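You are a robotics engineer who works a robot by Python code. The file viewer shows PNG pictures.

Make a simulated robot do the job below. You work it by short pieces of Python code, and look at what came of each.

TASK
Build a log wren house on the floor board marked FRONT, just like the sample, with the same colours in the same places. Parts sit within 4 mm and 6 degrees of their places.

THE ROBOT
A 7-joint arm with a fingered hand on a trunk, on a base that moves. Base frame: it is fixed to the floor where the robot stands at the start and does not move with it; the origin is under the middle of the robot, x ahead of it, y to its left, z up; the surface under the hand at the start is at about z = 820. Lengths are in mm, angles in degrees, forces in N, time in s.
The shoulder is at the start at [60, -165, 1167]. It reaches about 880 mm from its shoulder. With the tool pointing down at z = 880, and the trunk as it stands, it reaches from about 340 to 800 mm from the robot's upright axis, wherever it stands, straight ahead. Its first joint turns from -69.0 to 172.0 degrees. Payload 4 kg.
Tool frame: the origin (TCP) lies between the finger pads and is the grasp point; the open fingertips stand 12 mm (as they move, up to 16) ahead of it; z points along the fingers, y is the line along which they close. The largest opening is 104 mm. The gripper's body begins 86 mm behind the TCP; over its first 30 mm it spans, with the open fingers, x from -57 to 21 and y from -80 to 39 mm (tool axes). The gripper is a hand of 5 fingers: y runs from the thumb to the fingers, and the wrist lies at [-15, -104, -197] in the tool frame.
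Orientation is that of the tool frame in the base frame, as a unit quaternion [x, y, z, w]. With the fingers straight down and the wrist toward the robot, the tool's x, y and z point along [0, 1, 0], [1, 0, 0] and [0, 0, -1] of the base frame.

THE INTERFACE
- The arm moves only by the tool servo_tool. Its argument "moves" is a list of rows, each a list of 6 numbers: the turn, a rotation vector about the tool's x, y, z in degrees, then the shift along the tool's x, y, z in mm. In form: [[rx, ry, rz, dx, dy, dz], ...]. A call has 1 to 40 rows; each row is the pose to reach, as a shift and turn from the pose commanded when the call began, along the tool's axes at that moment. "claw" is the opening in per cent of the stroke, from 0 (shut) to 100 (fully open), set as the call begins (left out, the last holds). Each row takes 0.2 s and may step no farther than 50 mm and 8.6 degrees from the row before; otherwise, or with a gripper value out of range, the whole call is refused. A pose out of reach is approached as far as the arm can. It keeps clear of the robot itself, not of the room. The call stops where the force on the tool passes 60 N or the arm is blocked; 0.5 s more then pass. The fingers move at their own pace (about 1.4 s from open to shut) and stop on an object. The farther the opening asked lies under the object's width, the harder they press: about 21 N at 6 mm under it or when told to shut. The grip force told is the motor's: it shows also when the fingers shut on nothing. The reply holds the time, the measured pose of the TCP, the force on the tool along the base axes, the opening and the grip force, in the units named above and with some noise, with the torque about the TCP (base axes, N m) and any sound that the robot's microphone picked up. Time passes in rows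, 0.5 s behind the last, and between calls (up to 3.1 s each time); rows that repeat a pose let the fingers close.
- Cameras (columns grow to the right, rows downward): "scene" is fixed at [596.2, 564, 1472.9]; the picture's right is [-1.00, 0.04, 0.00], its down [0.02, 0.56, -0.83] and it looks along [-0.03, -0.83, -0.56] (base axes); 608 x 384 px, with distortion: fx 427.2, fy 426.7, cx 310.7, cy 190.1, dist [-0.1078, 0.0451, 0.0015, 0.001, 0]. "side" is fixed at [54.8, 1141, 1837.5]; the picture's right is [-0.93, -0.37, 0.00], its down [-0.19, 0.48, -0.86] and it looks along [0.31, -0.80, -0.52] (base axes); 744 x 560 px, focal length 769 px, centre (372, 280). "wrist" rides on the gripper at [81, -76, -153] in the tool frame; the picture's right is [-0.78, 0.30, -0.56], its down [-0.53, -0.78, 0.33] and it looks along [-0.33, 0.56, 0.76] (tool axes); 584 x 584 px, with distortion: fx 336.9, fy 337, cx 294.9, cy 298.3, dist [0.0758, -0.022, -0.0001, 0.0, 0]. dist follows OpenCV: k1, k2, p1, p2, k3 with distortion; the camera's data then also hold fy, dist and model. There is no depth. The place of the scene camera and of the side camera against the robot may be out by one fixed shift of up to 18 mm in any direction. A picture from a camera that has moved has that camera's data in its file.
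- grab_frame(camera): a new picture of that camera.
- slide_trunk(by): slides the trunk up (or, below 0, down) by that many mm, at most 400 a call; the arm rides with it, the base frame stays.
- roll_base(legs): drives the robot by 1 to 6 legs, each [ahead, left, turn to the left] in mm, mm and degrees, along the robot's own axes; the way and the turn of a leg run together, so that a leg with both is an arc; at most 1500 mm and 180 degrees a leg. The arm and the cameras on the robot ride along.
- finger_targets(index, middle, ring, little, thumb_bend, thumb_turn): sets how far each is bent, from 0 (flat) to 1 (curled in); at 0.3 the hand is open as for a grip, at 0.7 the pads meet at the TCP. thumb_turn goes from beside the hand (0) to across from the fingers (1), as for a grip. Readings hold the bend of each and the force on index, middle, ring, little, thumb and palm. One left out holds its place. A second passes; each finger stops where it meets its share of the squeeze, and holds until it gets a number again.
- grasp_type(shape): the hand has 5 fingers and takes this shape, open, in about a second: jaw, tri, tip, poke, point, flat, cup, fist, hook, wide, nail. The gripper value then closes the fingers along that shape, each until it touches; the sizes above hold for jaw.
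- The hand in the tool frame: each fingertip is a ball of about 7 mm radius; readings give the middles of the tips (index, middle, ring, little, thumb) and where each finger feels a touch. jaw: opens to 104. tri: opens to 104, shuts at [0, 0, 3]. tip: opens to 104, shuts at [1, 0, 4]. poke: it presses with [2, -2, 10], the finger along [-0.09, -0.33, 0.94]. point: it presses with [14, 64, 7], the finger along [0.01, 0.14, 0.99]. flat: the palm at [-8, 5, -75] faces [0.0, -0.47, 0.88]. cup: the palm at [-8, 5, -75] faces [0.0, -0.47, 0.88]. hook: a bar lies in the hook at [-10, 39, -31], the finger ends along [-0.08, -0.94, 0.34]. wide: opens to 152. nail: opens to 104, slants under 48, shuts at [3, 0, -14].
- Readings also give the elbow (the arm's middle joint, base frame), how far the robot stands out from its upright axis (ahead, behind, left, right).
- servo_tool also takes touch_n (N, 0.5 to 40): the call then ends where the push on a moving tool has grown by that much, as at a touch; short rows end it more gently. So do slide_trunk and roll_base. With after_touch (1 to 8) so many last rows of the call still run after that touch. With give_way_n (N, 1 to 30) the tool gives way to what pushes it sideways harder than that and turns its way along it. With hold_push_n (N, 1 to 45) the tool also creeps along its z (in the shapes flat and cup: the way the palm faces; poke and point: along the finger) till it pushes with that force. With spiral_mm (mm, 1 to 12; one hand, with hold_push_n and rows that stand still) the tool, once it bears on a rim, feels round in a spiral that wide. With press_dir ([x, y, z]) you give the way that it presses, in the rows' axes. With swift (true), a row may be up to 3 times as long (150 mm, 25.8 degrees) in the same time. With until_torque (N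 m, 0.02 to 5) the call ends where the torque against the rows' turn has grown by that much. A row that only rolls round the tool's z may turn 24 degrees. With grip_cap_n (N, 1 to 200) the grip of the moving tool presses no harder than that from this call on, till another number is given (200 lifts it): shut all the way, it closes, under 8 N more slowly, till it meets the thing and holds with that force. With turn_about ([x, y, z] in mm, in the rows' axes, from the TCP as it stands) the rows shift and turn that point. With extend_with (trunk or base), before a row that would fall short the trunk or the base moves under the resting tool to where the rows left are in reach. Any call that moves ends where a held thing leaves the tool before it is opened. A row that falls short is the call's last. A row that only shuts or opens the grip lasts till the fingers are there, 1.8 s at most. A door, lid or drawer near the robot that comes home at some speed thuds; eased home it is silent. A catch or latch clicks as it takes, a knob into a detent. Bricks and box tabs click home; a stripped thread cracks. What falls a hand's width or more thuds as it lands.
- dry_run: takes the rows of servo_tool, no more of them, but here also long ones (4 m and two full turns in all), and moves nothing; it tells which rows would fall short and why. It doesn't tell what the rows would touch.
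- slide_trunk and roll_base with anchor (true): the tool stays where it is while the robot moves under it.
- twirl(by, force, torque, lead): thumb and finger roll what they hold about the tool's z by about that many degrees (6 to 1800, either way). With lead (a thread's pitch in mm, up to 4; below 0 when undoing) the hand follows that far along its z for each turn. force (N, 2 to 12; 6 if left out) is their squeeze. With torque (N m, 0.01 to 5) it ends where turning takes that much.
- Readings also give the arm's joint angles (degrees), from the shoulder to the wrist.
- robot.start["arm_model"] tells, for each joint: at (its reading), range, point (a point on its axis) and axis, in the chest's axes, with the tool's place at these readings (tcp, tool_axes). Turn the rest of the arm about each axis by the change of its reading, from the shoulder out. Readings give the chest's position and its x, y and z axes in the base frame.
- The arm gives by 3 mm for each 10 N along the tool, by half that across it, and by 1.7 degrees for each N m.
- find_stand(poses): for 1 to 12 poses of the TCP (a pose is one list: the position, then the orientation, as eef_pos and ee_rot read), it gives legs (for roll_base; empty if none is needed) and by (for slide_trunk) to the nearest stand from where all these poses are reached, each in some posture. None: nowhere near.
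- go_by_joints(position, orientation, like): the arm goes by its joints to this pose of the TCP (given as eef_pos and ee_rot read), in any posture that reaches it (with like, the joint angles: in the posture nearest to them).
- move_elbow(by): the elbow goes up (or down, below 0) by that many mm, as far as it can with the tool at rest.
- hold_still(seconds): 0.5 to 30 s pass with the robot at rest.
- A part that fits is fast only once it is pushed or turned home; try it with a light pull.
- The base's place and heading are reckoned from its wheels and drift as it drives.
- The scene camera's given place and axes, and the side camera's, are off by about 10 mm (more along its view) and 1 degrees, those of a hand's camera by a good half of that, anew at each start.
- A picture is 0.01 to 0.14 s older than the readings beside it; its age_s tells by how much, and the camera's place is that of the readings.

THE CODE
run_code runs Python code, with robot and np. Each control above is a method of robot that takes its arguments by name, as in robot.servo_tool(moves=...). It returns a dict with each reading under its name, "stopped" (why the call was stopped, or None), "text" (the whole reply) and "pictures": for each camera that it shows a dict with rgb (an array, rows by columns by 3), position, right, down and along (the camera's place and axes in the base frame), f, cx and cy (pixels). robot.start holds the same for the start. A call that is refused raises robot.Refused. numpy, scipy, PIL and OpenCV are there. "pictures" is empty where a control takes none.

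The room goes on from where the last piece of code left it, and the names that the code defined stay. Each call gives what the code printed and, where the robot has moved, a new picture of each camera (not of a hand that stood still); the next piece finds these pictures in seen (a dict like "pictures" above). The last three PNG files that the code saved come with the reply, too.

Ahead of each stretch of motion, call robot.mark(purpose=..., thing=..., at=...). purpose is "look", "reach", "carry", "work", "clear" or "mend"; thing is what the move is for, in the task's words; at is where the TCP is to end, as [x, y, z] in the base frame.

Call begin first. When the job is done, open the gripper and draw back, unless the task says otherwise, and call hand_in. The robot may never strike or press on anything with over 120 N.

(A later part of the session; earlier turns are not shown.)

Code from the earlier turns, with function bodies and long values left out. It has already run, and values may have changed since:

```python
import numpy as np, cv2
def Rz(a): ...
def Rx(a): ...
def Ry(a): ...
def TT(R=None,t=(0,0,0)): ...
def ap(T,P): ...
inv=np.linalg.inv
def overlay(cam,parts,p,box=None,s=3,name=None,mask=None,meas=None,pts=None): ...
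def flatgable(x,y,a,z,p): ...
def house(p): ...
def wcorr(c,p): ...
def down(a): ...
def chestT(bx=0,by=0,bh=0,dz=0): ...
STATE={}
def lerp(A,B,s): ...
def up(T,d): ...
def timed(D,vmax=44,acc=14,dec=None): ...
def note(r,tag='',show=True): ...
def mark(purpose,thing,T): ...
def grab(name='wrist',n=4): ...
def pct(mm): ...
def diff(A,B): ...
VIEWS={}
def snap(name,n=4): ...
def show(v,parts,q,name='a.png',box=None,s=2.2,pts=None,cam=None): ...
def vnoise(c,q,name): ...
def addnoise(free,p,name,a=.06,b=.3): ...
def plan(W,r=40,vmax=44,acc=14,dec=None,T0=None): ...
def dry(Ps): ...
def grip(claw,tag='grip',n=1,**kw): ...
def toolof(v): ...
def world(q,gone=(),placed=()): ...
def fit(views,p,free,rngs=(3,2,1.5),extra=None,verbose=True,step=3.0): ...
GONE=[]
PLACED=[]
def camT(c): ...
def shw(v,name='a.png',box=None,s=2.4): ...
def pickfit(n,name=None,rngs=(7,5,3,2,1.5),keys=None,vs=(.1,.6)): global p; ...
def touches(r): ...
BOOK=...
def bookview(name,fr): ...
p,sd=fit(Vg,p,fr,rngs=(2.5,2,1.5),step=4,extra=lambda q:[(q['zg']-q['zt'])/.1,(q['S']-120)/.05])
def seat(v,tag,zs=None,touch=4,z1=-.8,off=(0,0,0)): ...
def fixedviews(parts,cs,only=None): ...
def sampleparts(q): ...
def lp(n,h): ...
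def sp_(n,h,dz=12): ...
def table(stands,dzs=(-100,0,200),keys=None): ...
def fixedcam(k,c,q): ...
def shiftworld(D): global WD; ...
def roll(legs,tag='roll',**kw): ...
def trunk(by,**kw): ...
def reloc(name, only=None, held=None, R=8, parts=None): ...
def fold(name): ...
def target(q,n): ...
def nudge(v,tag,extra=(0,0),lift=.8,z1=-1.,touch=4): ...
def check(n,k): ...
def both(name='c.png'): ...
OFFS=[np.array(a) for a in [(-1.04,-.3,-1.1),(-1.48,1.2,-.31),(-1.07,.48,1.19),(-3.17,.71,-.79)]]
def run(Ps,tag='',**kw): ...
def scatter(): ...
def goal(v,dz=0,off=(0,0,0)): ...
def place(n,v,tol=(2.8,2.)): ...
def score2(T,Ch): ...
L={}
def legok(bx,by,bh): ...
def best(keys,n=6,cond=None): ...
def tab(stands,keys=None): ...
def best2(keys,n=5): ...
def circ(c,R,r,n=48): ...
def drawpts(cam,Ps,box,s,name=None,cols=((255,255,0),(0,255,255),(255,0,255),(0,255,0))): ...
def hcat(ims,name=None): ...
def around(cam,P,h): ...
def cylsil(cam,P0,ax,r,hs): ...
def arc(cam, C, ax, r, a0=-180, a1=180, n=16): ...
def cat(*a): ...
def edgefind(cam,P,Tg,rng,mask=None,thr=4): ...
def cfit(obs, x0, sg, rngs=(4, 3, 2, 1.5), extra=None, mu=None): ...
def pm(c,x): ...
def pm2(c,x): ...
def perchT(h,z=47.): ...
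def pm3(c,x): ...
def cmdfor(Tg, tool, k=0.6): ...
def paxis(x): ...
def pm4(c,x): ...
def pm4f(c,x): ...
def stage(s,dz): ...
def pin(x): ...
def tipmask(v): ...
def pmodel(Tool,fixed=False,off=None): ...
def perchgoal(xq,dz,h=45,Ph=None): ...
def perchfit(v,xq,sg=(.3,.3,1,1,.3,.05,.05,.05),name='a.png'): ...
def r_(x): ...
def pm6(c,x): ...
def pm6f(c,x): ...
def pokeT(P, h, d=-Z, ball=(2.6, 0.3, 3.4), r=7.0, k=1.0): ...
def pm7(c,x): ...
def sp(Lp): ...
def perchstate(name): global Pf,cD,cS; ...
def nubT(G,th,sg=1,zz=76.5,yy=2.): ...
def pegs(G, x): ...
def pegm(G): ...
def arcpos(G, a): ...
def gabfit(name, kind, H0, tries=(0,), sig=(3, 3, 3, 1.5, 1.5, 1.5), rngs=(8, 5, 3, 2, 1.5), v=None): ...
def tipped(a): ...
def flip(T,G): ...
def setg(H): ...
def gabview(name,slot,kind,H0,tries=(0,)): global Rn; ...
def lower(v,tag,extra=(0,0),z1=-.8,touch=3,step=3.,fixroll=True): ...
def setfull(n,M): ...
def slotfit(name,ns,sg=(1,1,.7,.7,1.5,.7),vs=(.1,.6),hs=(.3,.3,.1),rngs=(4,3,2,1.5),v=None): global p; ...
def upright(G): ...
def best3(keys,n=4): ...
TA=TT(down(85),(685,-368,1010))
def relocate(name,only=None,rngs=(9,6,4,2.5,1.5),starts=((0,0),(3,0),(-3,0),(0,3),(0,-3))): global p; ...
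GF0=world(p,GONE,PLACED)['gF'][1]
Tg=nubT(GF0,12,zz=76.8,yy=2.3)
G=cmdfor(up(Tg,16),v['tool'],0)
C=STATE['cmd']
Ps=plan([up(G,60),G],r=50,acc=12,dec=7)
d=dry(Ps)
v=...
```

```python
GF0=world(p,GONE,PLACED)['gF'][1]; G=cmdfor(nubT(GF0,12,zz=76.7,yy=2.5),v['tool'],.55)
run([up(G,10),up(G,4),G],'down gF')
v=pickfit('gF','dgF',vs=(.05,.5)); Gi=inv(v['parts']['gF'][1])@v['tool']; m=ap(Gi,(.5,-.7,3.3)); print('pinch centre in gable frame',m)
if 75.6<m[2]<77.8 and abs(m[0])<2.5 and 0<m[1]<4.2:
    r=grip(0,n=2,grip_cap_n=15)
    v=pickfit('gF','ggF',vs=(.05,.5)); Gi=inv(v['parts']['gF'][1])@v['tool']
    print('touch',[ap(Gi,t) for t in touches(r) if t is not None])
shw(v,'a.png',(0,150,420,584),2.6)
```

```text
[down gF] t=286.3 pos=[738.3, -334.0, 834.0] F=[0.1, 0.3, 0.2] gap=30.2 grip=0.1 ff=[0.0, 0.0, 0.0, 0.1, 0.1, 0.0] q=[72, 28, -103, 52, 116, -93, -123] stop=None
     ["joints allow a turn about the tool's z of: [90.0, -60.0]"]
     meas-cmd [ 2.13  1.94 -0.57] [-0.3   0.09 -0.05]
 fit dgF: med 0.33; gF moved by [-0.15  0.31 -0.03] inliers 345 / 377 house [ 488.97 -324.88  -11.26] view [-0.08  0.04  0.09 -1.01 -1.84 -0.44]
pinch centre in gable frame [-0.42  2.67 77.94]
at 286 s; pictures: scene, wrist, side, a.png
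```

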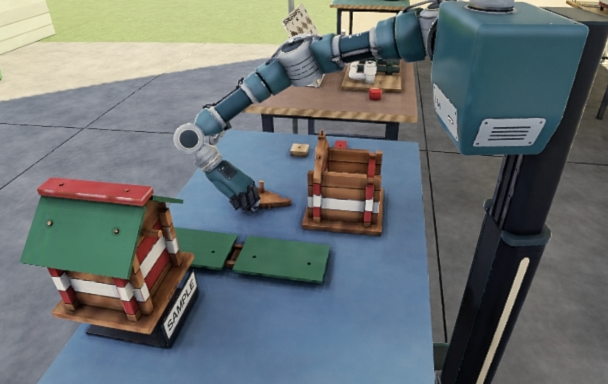

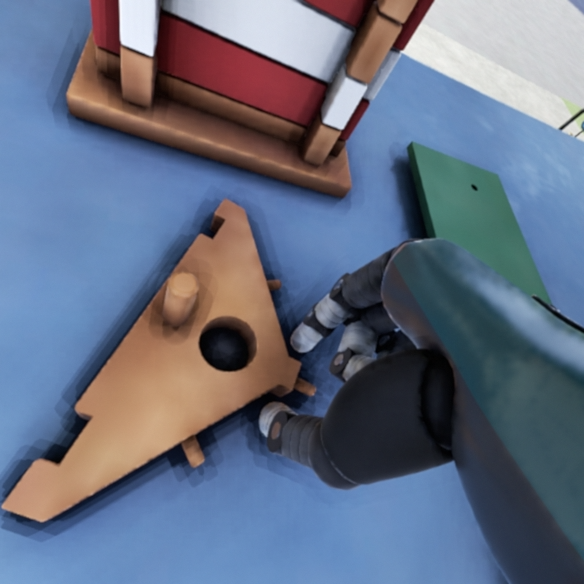

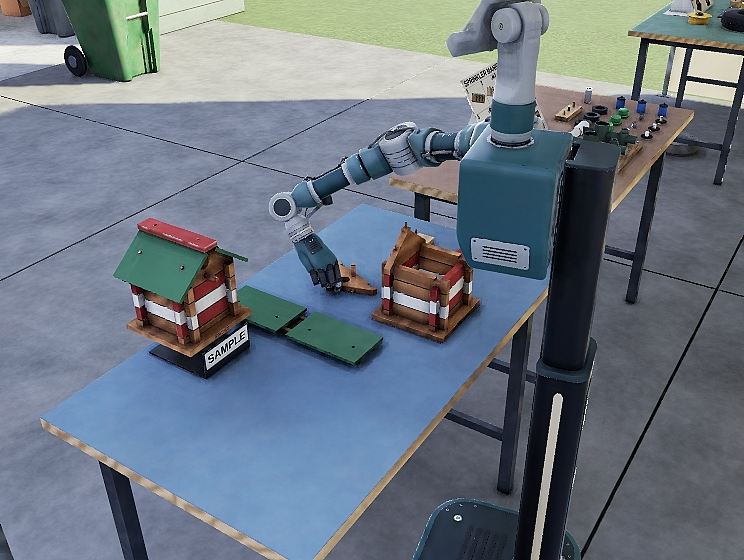

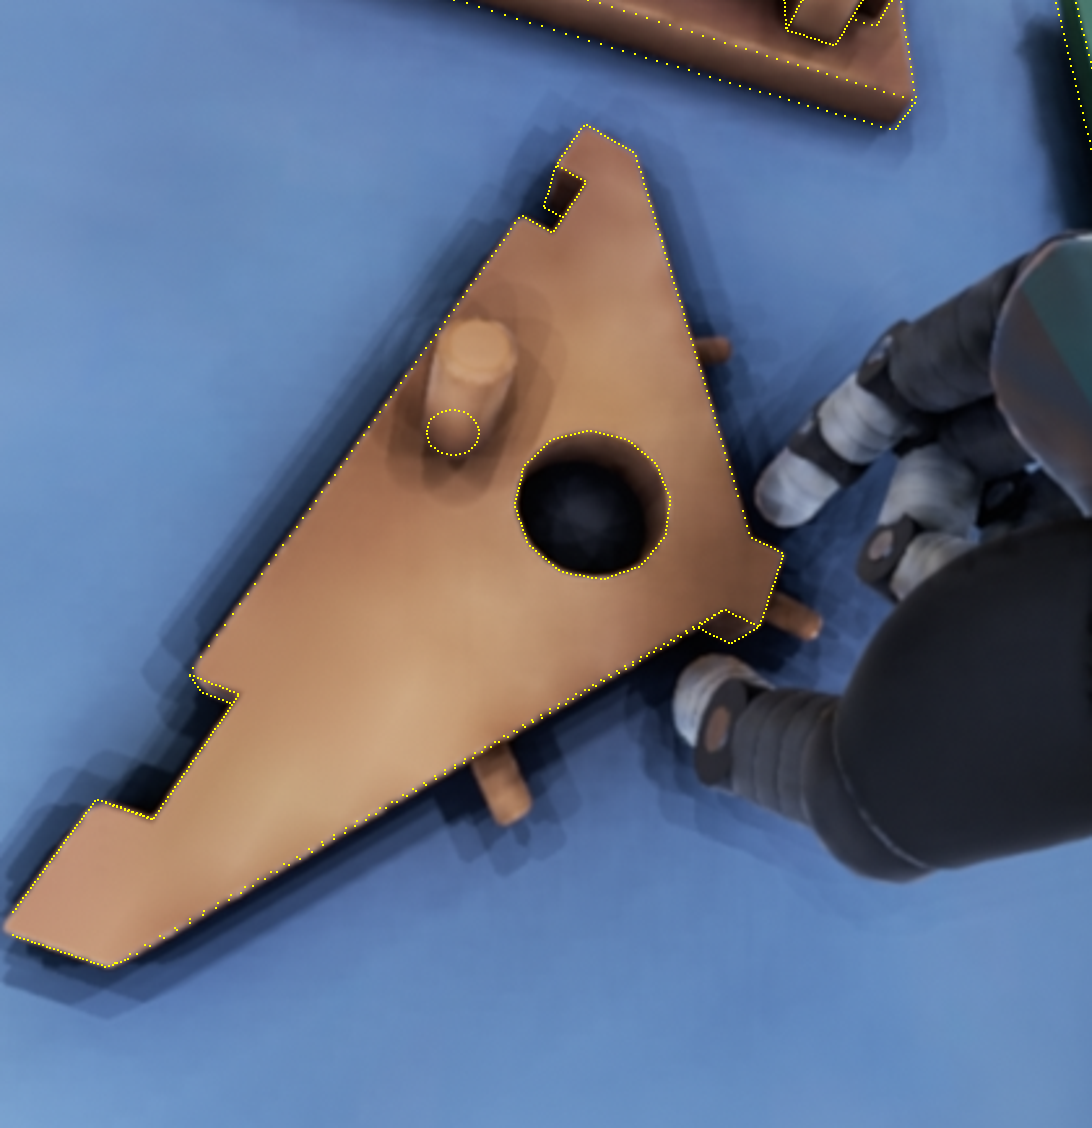

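```python
GF0=world(p,GONE,PLACED)['gF'][1]; G=cmdfor(nubT(GF0,12,zz=76.5,yy=2.),v['tool'],1.)
run([G],'ease gF')
r=grip(0,n=2,grip_cap_n=15)
v=pickfit('gF','ggF',vs=(.05,.5)); Gi=inv(v['parts']['gF'][1])@v['tool']
print('touch',[ap(Gi,t) for t in touches(r) if t is not None],ap(Gi,np.array(r['fingertips'])[[0,4]]))
shw(v,'a.png',(0,150,420,584),2.6)
```

```text
[ease gF] t=286.7 pos=[737.0, -335.6, 834.0] F=[-0.1, 0.0, 0.5] gap=30.2 grip=0.1 ff=[0.0, 0.0, 0.1, 0.0, 0.0, 0.0] q=[72, 29, -103, 53, 115, -92, -123] stop=None
     ["joints allow a turn about the tool's z of: [90.0, -60.0]"]
     meas-cmd [1.98 1.31 0.11] [-0.32 -0.14 -0.02]
[grip] t=288.5 pos=[737.4, -335.9, 833.6] F=[0.3, 0.1, 0.2] gap=9.6 grip=14.8 ff=[14.1, 0.0, 0.0, 0.1, 14.2, 0.0] q=[72, 29, -103, 53, 116, -92, -123] stop=None
     ['mean force: [0.0, 0.1, 0.0]', 'touch: [[1.3, 8.5, 3.7], -, -, -, [0.9, -7.5, 2.9]]', "joints allow a turn about the tool's z of: [90.0, -60.0]"]
     meas-cmd [ 2.38  1.01 -0.29] [-0.32 -0.14 -0.02]
 fit ggF: med 0.47; gF moved by [ 0.51 -1.54  0.36] inliers 137 / 240 house [ 489.15 -325.06  -11.22] view [-0.15  0.07  0.06 -1.05 -1.42  0.49]
touch [array([ 9.68,  1.49, 76.06]), array([-6.32,  2.26, 76.51])] [[13.98  1.72 75.83]
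 [-9.93  1.69 77.79]]
at 289 s; pictures: scene, wrist, side, a.png
```

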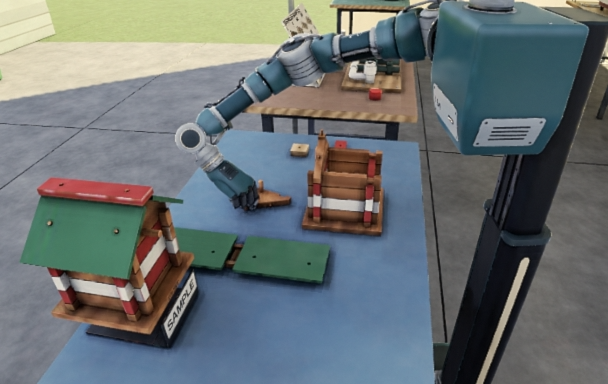

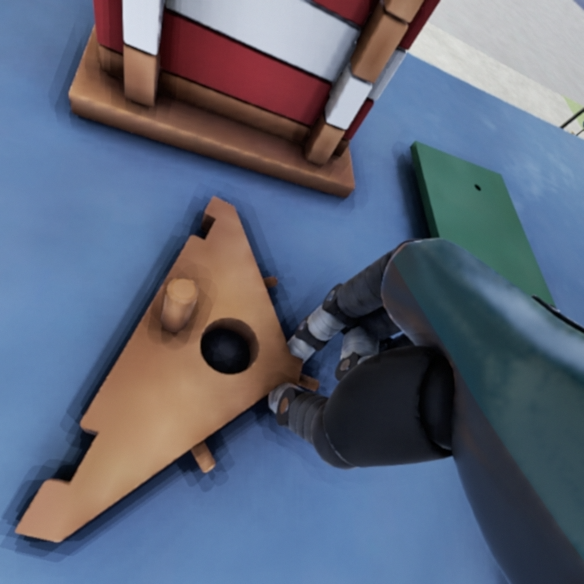

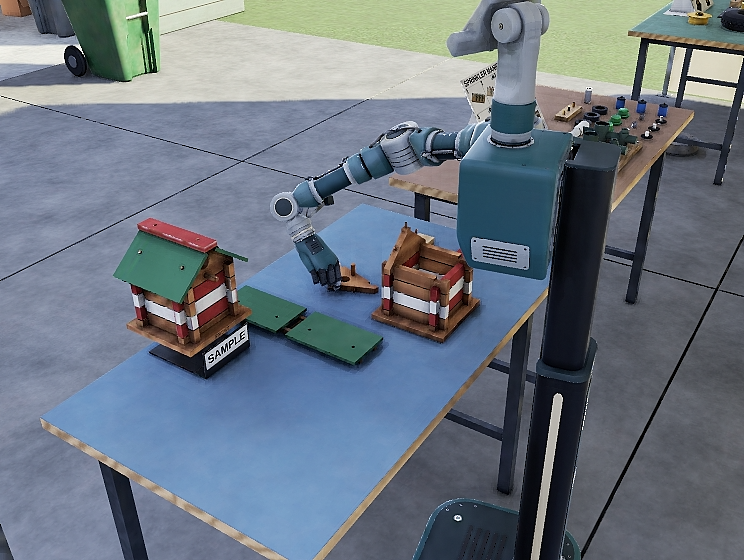

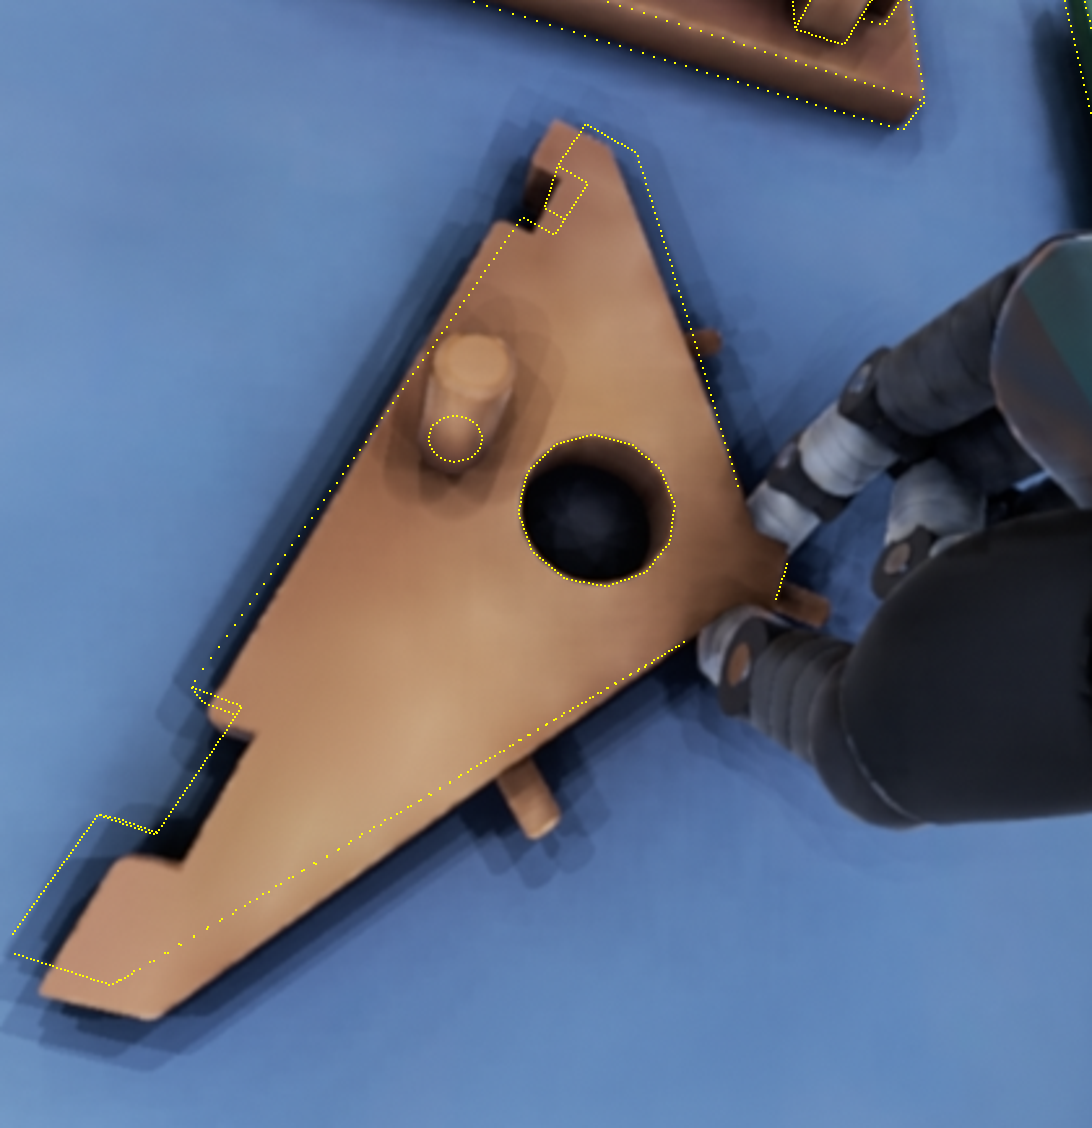

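```python
GF0=world(p,GONE,PLACED)['gF'][1]; H0=inv(v['tool'])@GF0; PIN=np.array([0,1.8,76.3]); best=None
w=VIEWS['ggF']
for a in(-5,5):
    H,w=gabfit('ggF','gableF',H0@TT(None,PIN)@TT(Ry(a))@TT(None,(0,0,-40))@TT(None,(0,0,40))@TT(None,-PIN),v=w,sig=(1,4,1,2,1,2))
    print(a,ap(w['parts']['held'][1],[(-84,-7.9,0),(84,-7.9,0)]).round(1).tolist())
    if a==-5: Ha=H
    else: Hb=H
```

```text
in hand: turned [-0.14  0.93 -0.28] slid [-2.37 -0.14 -0.04] inl 97 / 131 med 0.4
-5 [[761.6, -451.3, 820.8], [627.8, -349.7, 820.1]]
 in hand: turned [ 0.08 -0.7  -0.09] slid [2.45 0.44 0.08] inl 302 / 332 med 0.17
5 [[773.6, -444.4, 821.5], [626.4, -363.3, 821.2]]
at 289 s; pictures: none, as the robot has not moved
```

```python
HF,w=gabfit('ggF','gableF',Hb,v=w,sig=(1,2,1,2,1,2),rngs=(3,2,1.5)); shw(w,'a.png',(0,150,420,584),2.6)
print('touch',[ap(inv(HF),t) for t in touches(STATE['r']) if t is not None],ap(inv(HF),np.array(STATE['r']['fingertips'])[[0,4]])); print('closing axis in gable frame',HF[:3,:3].T@[0,1,0])
```

```text
in hand: turned [-0.02  0.   -0.02] slid [0.01 0.04 0.  ] inl 300 / 332 med 0.18
touch [array([ 7.21,  1.01, 76.73]), array([-8.78,  1.75, 75.98])] [[ 11.52   1.26  76.83]
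 [-12.48   1.18  76.99]]
closing axis in gable frame [ 1.   -0.    0.08]
at 289 s; pictures: a.png
```

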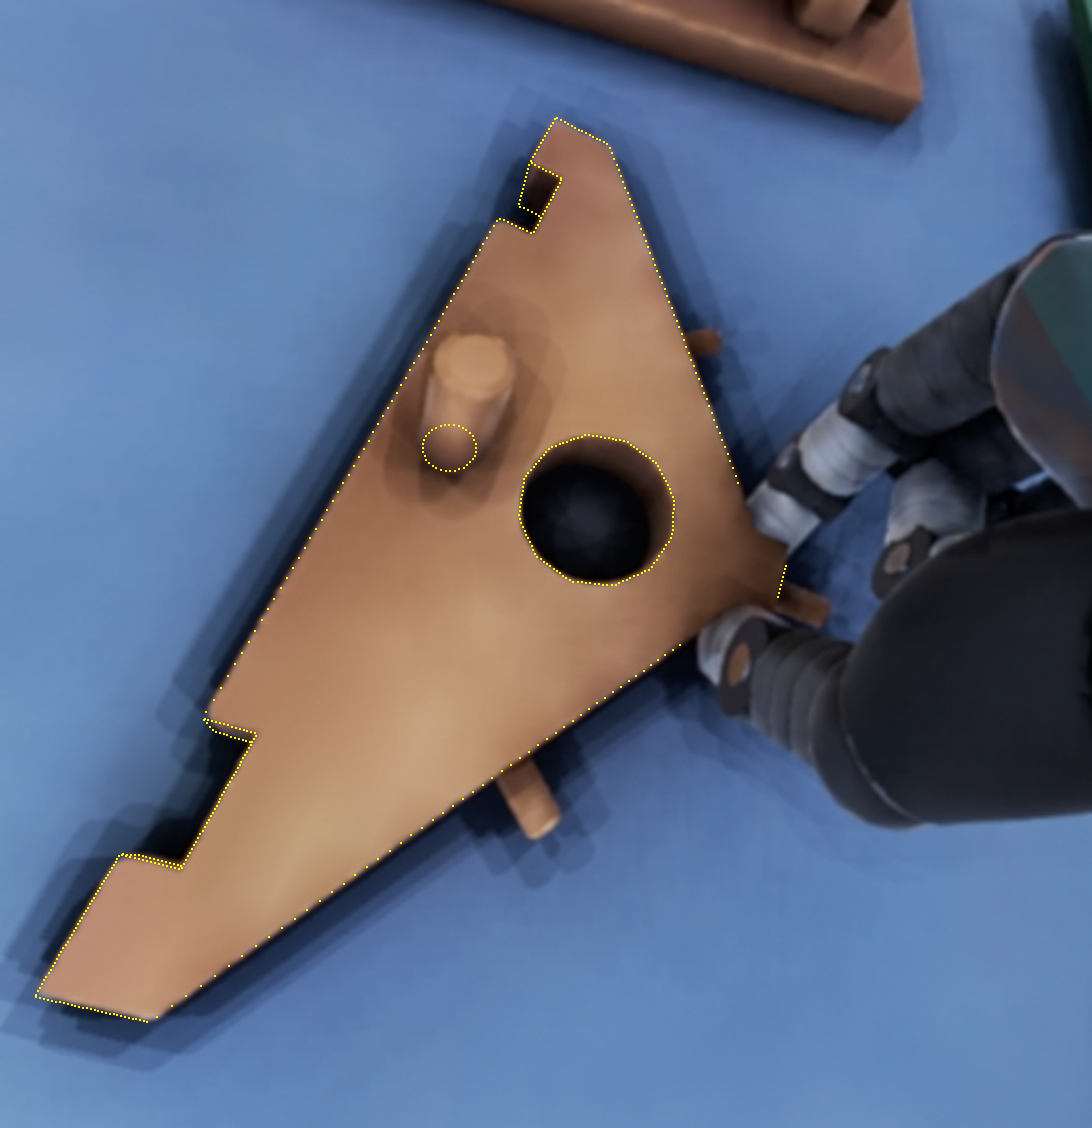

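```python
v=w; Gn=v['parts']['held'][1].copy(); Gn=flatgable(Gn[0,3],Gn[1,3],np.degrees(np.arctan2(Gn[1,2],Gn[0,2])),Gn[2,3],p); HF=inv(v['tool'])@Gn; PIN=np.array([0,1.3,76.6]); GONE.append('gF')
K=STATE['cmd']@inv(v['tool'])
def hinge(H,a): return H@TT(None,PIN)@TT(Rx(-a))@TT(None,-PIN)
def tipF(a,h): return K@Gn@TT(None,(0,-7.9,0))@TT(Rx(-a))@TT(None,(0,7.9,0))@inv(hinge(HF,h))
A_=np.linspace(0,90,19)[1:]; Hh=lambda a:55*(1-(1-min(a/75,1))**1.35)
W=[up(tipF(a,Hh(a)),1.2*min(a/45,1)) for a in A_]
Ps=timed([STATE['cmd']]+W,vmax=20,acc=5); d=dry(Ps); print(len(Ps),d[:40],[round(Hh(a)) for a in A_]); print([P[:3,3].round().tolist() for P in Ps], np.degrees(np.arccos(-Ps[-1][2,2])))
Gt=house(p)@target(p,'GF')
if d.startswith('every row'):
    mark('carry','front gable',Gt@inv(hinge(HF,55))); run(Ps,'tip gF',grip_cap_n=7)
    H1,v=gabfit('rgF','gableF',hinge(HF,55),tries=(0,-6,-12,6)); shw(v,'a.png',(0,150,420,584),2.6); Gu=v['parts']['held'][1]; print(ap(Gu,[(-84,0,0),(84,0,0)]),'lean',np.degrees(np.arcsin(Gu[2,1])))
    cS=fixedcam('scene',grab('scene',10),p); cD=fixedcam('side',grab('side',10),p); Pc=ap(Gu,(0,0,30))
    hcat([drawpts(k,[],around(k,Pc,45),9) for k in(cS,cD)],'b.png')
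```

```text
16 every row is in reach
fingertips at the  [5, 10, 14, 19, 23, 27, 31, 35, 39, 43, 46, 49, 51, 54, 55, 55, 55, 55]
[[735.0, -337.0, 837.0], [734.0, -339.0, 844.0], [732.0, -342.0, 855.0], [729.0, -349.0, 870.0], [723.0, -359.0, 884.0], [718.0, -369.0, 892.0], [713.0, -378.0, 898.0], [709.0, -385.0, 900.0], [706.0, -391.0, 902.0], [703.0, -395.0, 903.0], [701.0, -399.0, 904.0], [699.0, -403.0, 904.0], [698.0, -406.0, 904.0], [696.0, -408.0, 904.0], [695.0, -410.0, 904.0], [695.0, -410.0, 904.0]] 23.53278481157493
[tip gF] t=292.1 pos=[697.8, -411.4, 903.6] F=[0.1, 0.0, 0.5] gap=8.9 grip=6.7 ff=[6.7, 0.0, 0.0, 0.0, 6.7, 0.0] q=[69, 60, -91, 76, 128, -85, -148] stop=None
     ['touch: [[1.4, 9.0, 3.4], -, -, -, [0.0, -6.9, 2.6]]', "joints allow a turn about the tool's z of: [130.0, -40.0]"]
     meas-cmd [ 2.66 -1.06 -0.36] [-0.11  0.08  0.23]
 in hand: turned [19.61 -0.26 -1.79] slid [-0.4  -3.57 -5.34] inl 263 / 331 med 0.26
[[ 757.25 -474.24  828.36]
 [ 612.24 -389.43  829.03]] lean 19.726894126063755
at 292 s; pictures: scene, wrist, side, a.png, b.png
```

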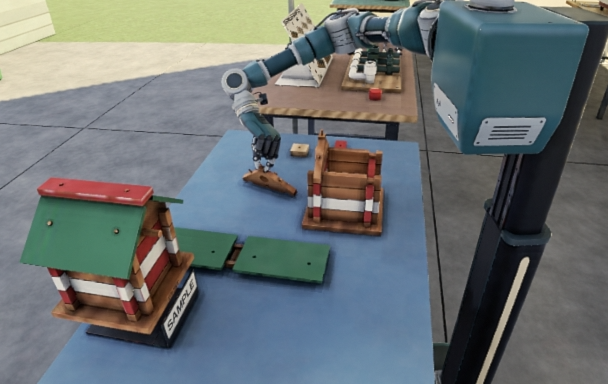

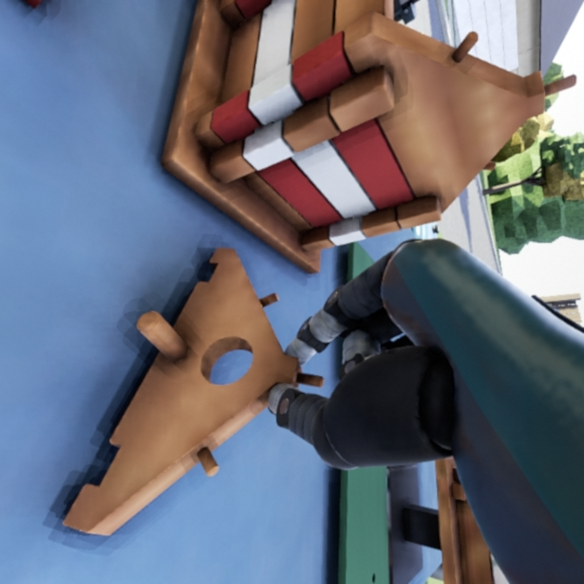

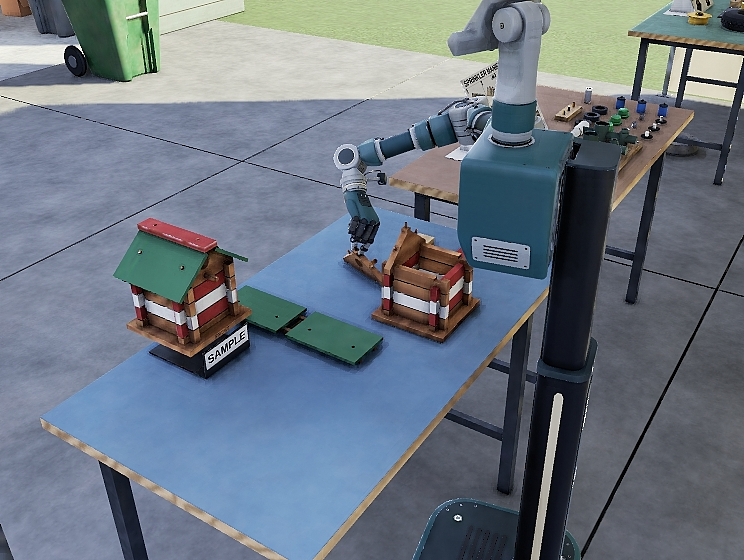

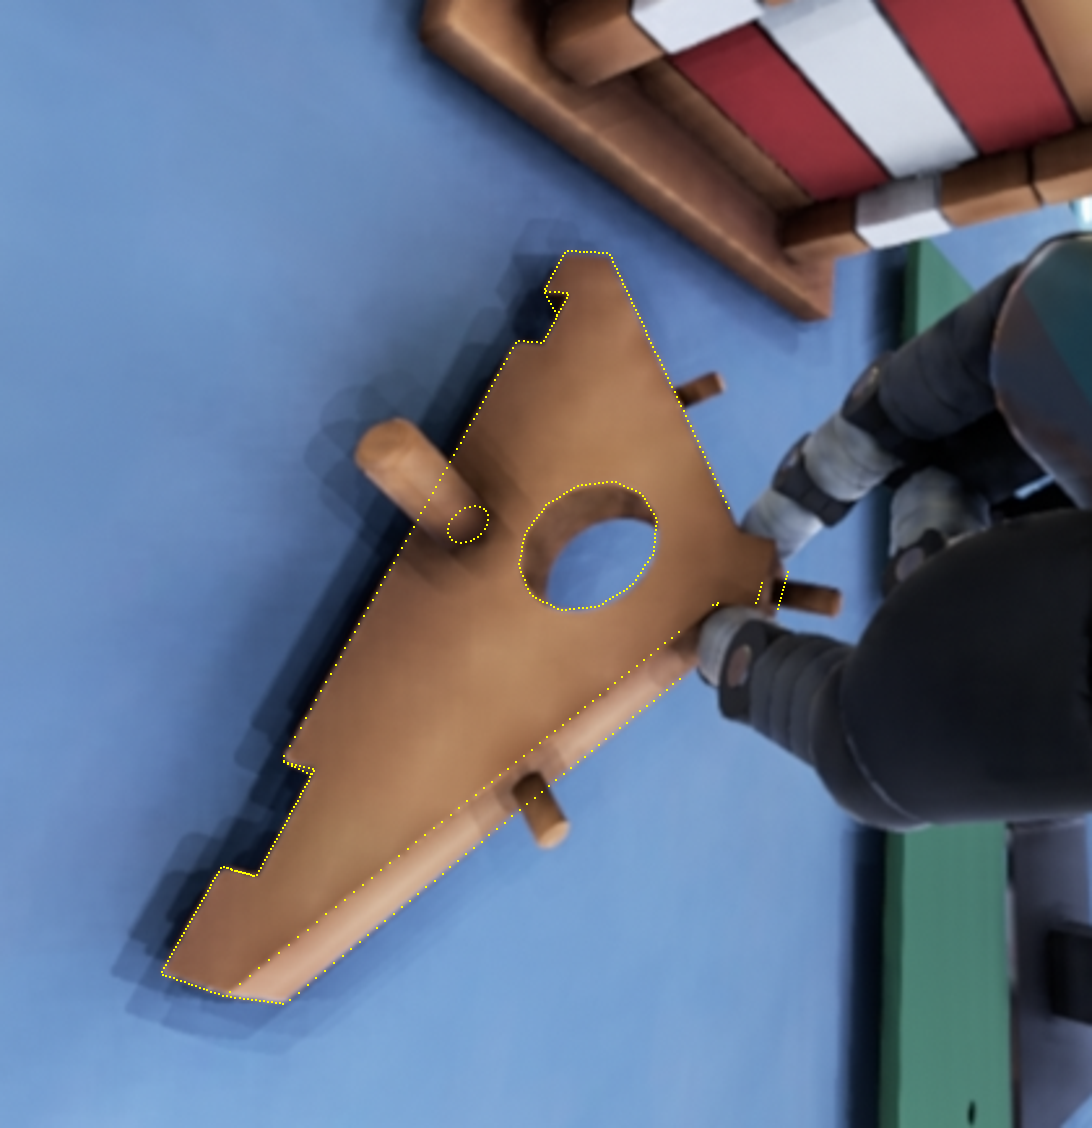

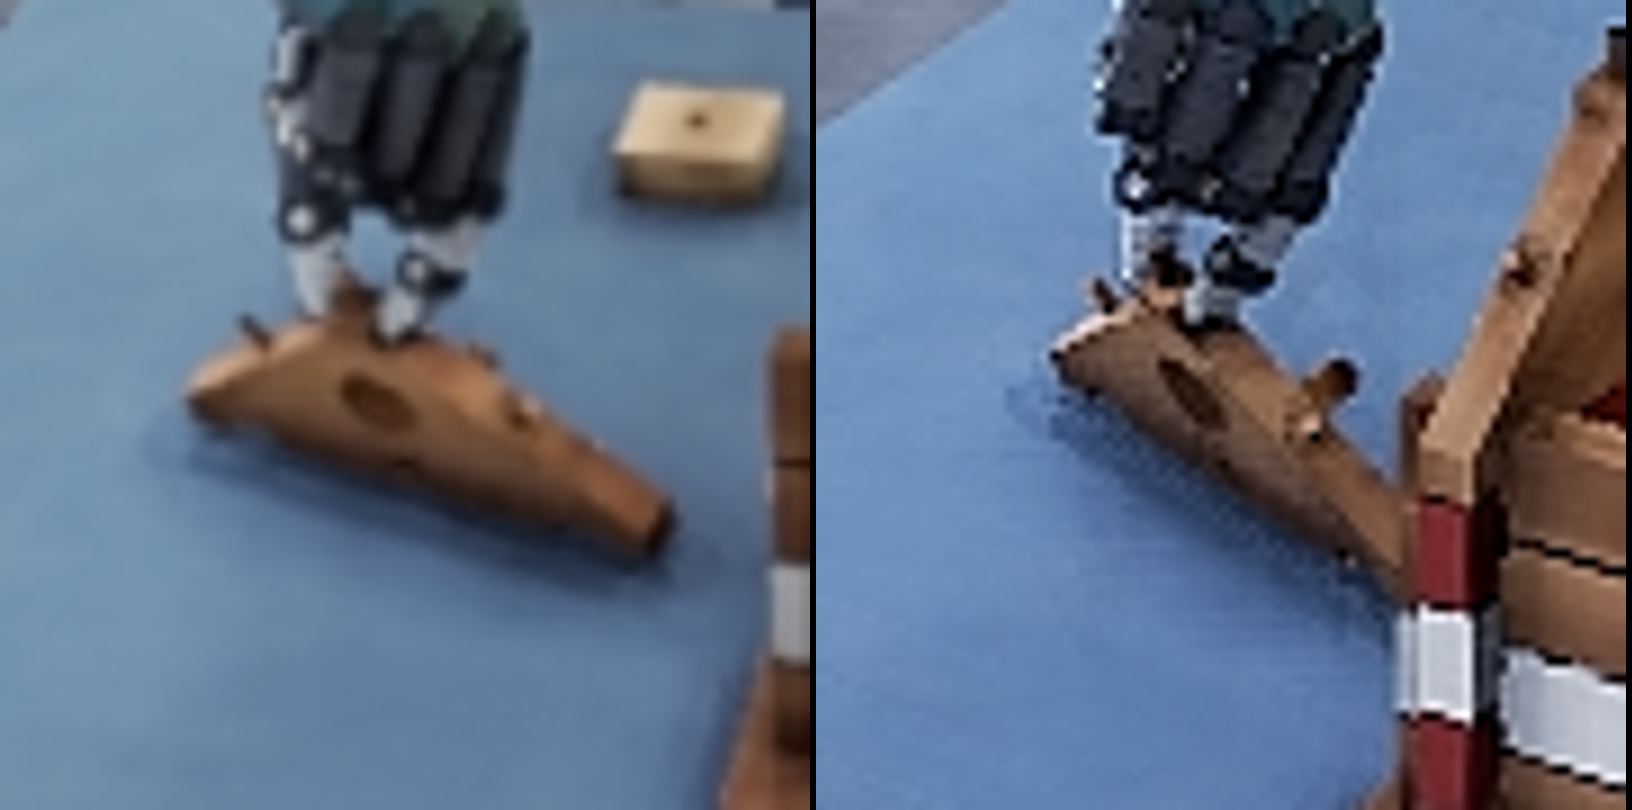

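```python
H1,v=gabfit('rgF','gableF',HF,tries=(22,26,30,34),v=v); H1,v=gabfit('rgF','gableF',H1,v=v,rngs=(3,2,1.5)); shw(v,'a.png',(0,150,420,584),2.6)
Gu=v['parts']['held'][1]; print(ap(Gu,[(-84,0,0),(84,0,0)]),'lean',np.degrees(np.arcsin(Gu[2,1])))
print('touch',[ap(inv(H1),t) for t in touches(STATE['r']) if t is not None])
def pg(G):
    def f(c,x):
        a=G[:3,:3]@np.array([x[2],30.,x[3]]); a/=np.linalg.norm(a); P0=ap(G,(x[0],7.9,p['ph']+x[1])); top=P0+a*x[4]
        return cat(cylsil(c,P0,a,5.95,np.linspace(5,x[4]-3,12)),arc(c,top,a,4.6,-180,180,14),arc(c,top-a*1.3,a,5.9,100,260,10))
    return f
x8,sd,q=cfit([(v['cam'],None,pg(Gu),1)],[0,0,0,0,33],[.3,.3,1.5,1.5,4],rngs=(5,3,2,1.5)); print(x8,sd,q)
hcat([drawpts(v['cam'],[pg(Gu)(v['cam'],x8)[0]],around(v['cam'],ap(Gu,(0,24,12.5)),40),8)]+[drawpts(k,[circ(ap(Gu,(0,-7.9,12.5)),Gu[:3,[0,2,1]],7,10)],around(k,ap(Gu,(0,-8,22)),16),19) for k in(cS,cD)],'b.png')
```

```text
in hand: turned [-34.75  -1.02  -1.63] slid [-0.28 -7.14  0.27] inl 280 / 330 med 0.19
 in hand: turned [ 0.81  0.14 -0.19] slid [ 0.22 -1.16 -0.18] inl 301 / 330 med 0.14
[[ 757.04 -474.55  828.58]
 [ 612.35 -389.19  828.24]] lean 21.170684225166344
touch [array([ 7.78,  2.33, 76.27]), array([-8.19,  2.11, 76.87])]
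[-0.41 -0.21 -1.   -0.96 33.82] [0.25 0.28 0.59 1.   0.97] (47, 0.33)
at 292 s; pictures: a.png, b.png
```

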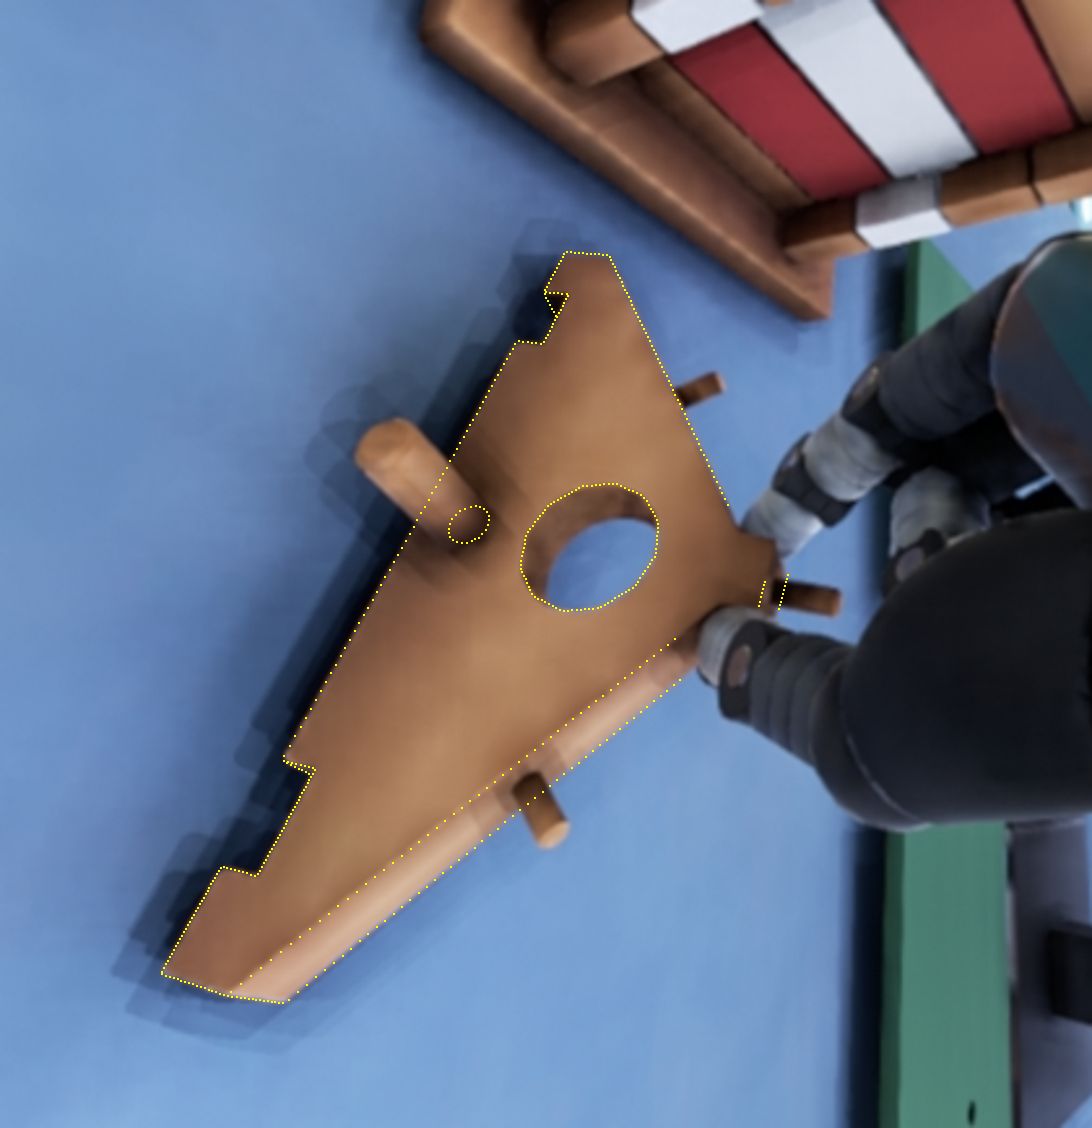

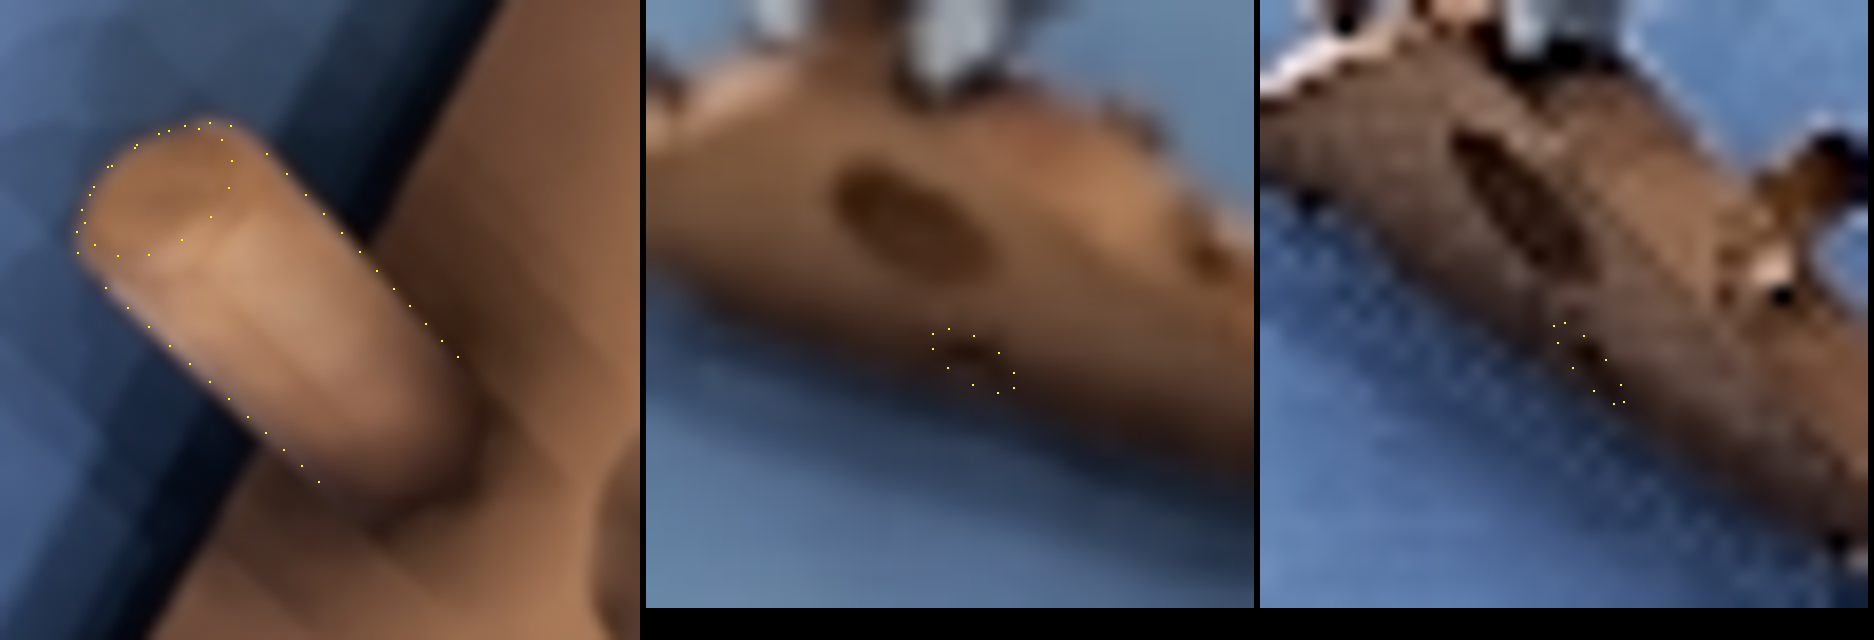

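```python
Gt=house(p)@target(p,'GF'); Gl=Gt@TT(None,PIN)@TT(Rx(2.))@TT(None,-PIN); Tp=Gl@inv(H1)
print('lean',np.degrees(np.arccos(-Tp[2,2])),'face up-tilt',np.degrees(np.arcsin(Gl[2,1])))
for st in[(50,70),(20,60),(0,60),(20,20),(40,100),(0,100)]:
    print(st,[round(score2(T,chestT(*st,0,100))[0]) for T in(Tp,up(Tp,30),up(Tp,112))],[round(min(score2(T,chestT(*st,0,100))[0] for T in L[k])) for k in('ro1pick','RLput')])
DD=np.array([25,70.]); b=np.array(STATE['r']['robot x, y, heading']); dB=np.r_[DD-b[:2],0]
K=STATE['cmd']@inv(v['tool']); Tpre=up(Tp,np.array([0,0,112])-dB); C=STATE['cmd']
A=lerp(C,Tpre,.12); A[:3,3]=C[:3,3]+[0,0,60]
Ps=plan([A,Tpre],r=40,vmax=36,acc=9,dec=9); d=dry(Ps); print(len(Ps),d[:200])
Hi=inv(house(p)); print([np.round(ap(Hi@P@H1,[(84,0,0),(0,42,12)]).ravel()).astype(int).tolist() for P in Ps])
```

```text
lean 42.426876348812414 face up-tilt 2.0
(50, 70) [23, 22, 21] [22, 33]
(20, 60) [25, 24, 23] [23, 34]
(0, 60) [27, 26, 25] [22, 34]
(20, 20) [19, 17, 16] [23, 33]
(40, 100) [30, 29, 28] [25, 31]
(0, 100) [30, 33, 32] [25, 33]
16 every row is in reach
fingertips at the last pose, as now bent (base frame): [[639.0, -504.0, 1136.0], [600.0, -514.0, 1187.0], [607.0, -520.0, 1204.0], [612.0, -522.0, 1215.0], [633.0, -530.0, 1136.0
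[[130, -37, -1, 197, -99, 26], [131, -34, 12, 196, -98, 39], [133, -29, 33, 193, -97, 60], [134, -25, 57, 187, -99, 84], [136, -26, 74, 180, -105, 101], [138, -28, 89, 173, -112, 116], [141, -31, 105, 167, -118, 131], [144, -35, 121, 161, -124, 146], [149, -39, 137, 156, -130, 161], [154, -44, 154, 151, -136, 176], [159, -50, 171, 147, -142, 191], [165, -57, 188, 143, -148, 206], [171, -65, 204, 140, -153, 220], [175, -70, 215, 139, -156, 230], [178, -74, 223, 138, -159, 236], [179, -76, 225, 137, -160, 239]]
at 292 s; pictures: scene, wrist, side
```

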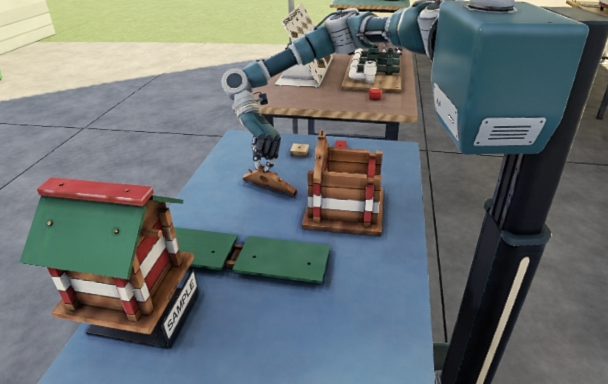

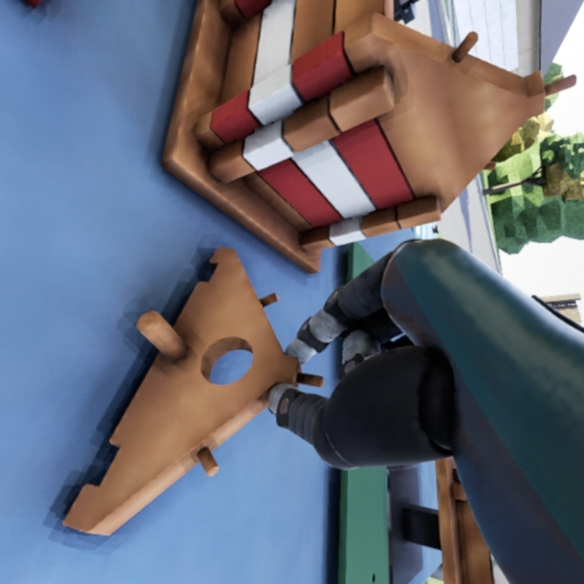

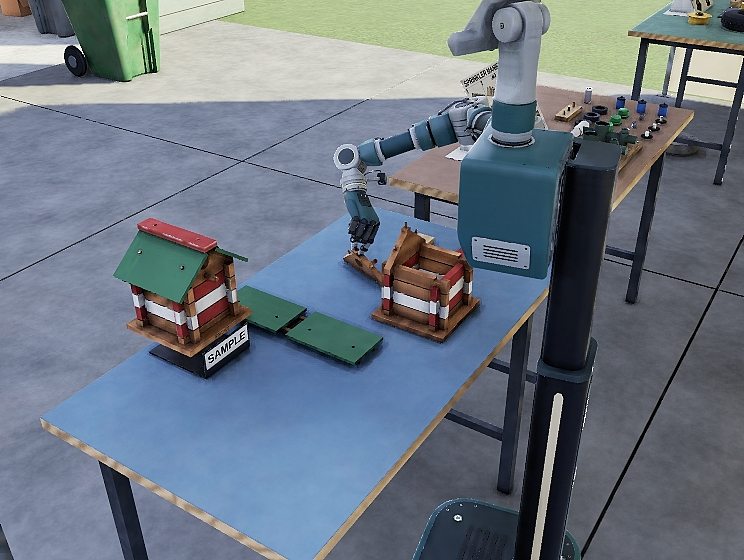

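```python
Tpre=up(Tpre,6); Ps=plan([A,Tpre],r=40,vmax=36,acc=9,dec=9)
run(Ps,'lift gF')
H2,v=gabfit('lgF','gableF',H1,tries=(0,4,-4)); Gu=v['parts']['held'][1]; print('lean',np.degrees(np.arcsin(Gu[2,1])),ap(inv(house(p))@Gu,[(-84,0,0),(84,0,0)]))
tc=[ap(inv(H2),t) for t in touches(STATE['r']) if t is not None]; print(tc)
if len(tc)==2 and max(t[2] for t in tc)<78.6 and ap(inv(house(p))@Gu,[(-84,0,0),(84,0,0)])[:,2].min()>220:
    b=np.array(STATE['r']['robot x, y, heading']); dl=Rz(-b[2])[:2,:2]@dB[:2]
    roll([[float(dl[0]),float(dl[1]),0.]])
    H3,v=gabfit('tGF','gableF',H2,tries=(0,3,-3)); 
    W_=world(p,GONE,PLACED); W_['held']=v['parts']['held']; overlay(v['cam'],W_,p,None,2.2,'a.png',mask=v['mask'])
```

```text
[lift gF] t=296.5 pos=[634.8, -516.9, 1144.8] F=[0.2, 0.3, 0.3] gap=8.9 grip=7.2 ff=[6.7, 0.1, 0.1, 0.0, 6.7, 0.1] q=[78, 115, -77, 122, 133, -44, -102] stop=None
     ['touch: [[1.3, 8.8, 3.2], -, -, -, [0.3, -6.8, 2.7]]', "joints allow a turn about the tool's z of: [80.0, -140.0]"]
     meas-cmd [ 2.44  0.81 -0.02] [-0.07  0.07  0.48]
 in hand: turned [ 3.64  0.07 -0.01] slid [ 0.03 -0.3  -0.26] inl 297 / 336 med 0.16
lean 5.91213950126206 [[ 176.07 -242.8   230.43]
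 [ 174.55  -74.81  230.37]]
[array([ 7.54,  2.71, 76.65]), array([-8.1 ,  2.56, 76.77])]
[roll] t=299.0 pos=[429.1, -314.5, 1146.1] F=[-0.3, 0.0, 0.3] gap=9.1 grip=7.1 ff=[7.0, 0.1, 0.0, 0.1, 7.1, 0.0] q=[78, 115, -77, 122, 133, -43, -101] stop=None
     ['touch: [[0.4, 9.3, 3.0], -, -, -, [0.2, -7.6, 2.7]]']
    base [31.2, 68.7, -0.4] chest [29.1, 61.2, 1270.7]
 in hand: turned [ 0.09 -2.09 -1.14] slid [-0.29  0.08  0.04] inl 286 / 335 med 0.18
at 299 s; pictures: scene, wrist, side, a.png
```

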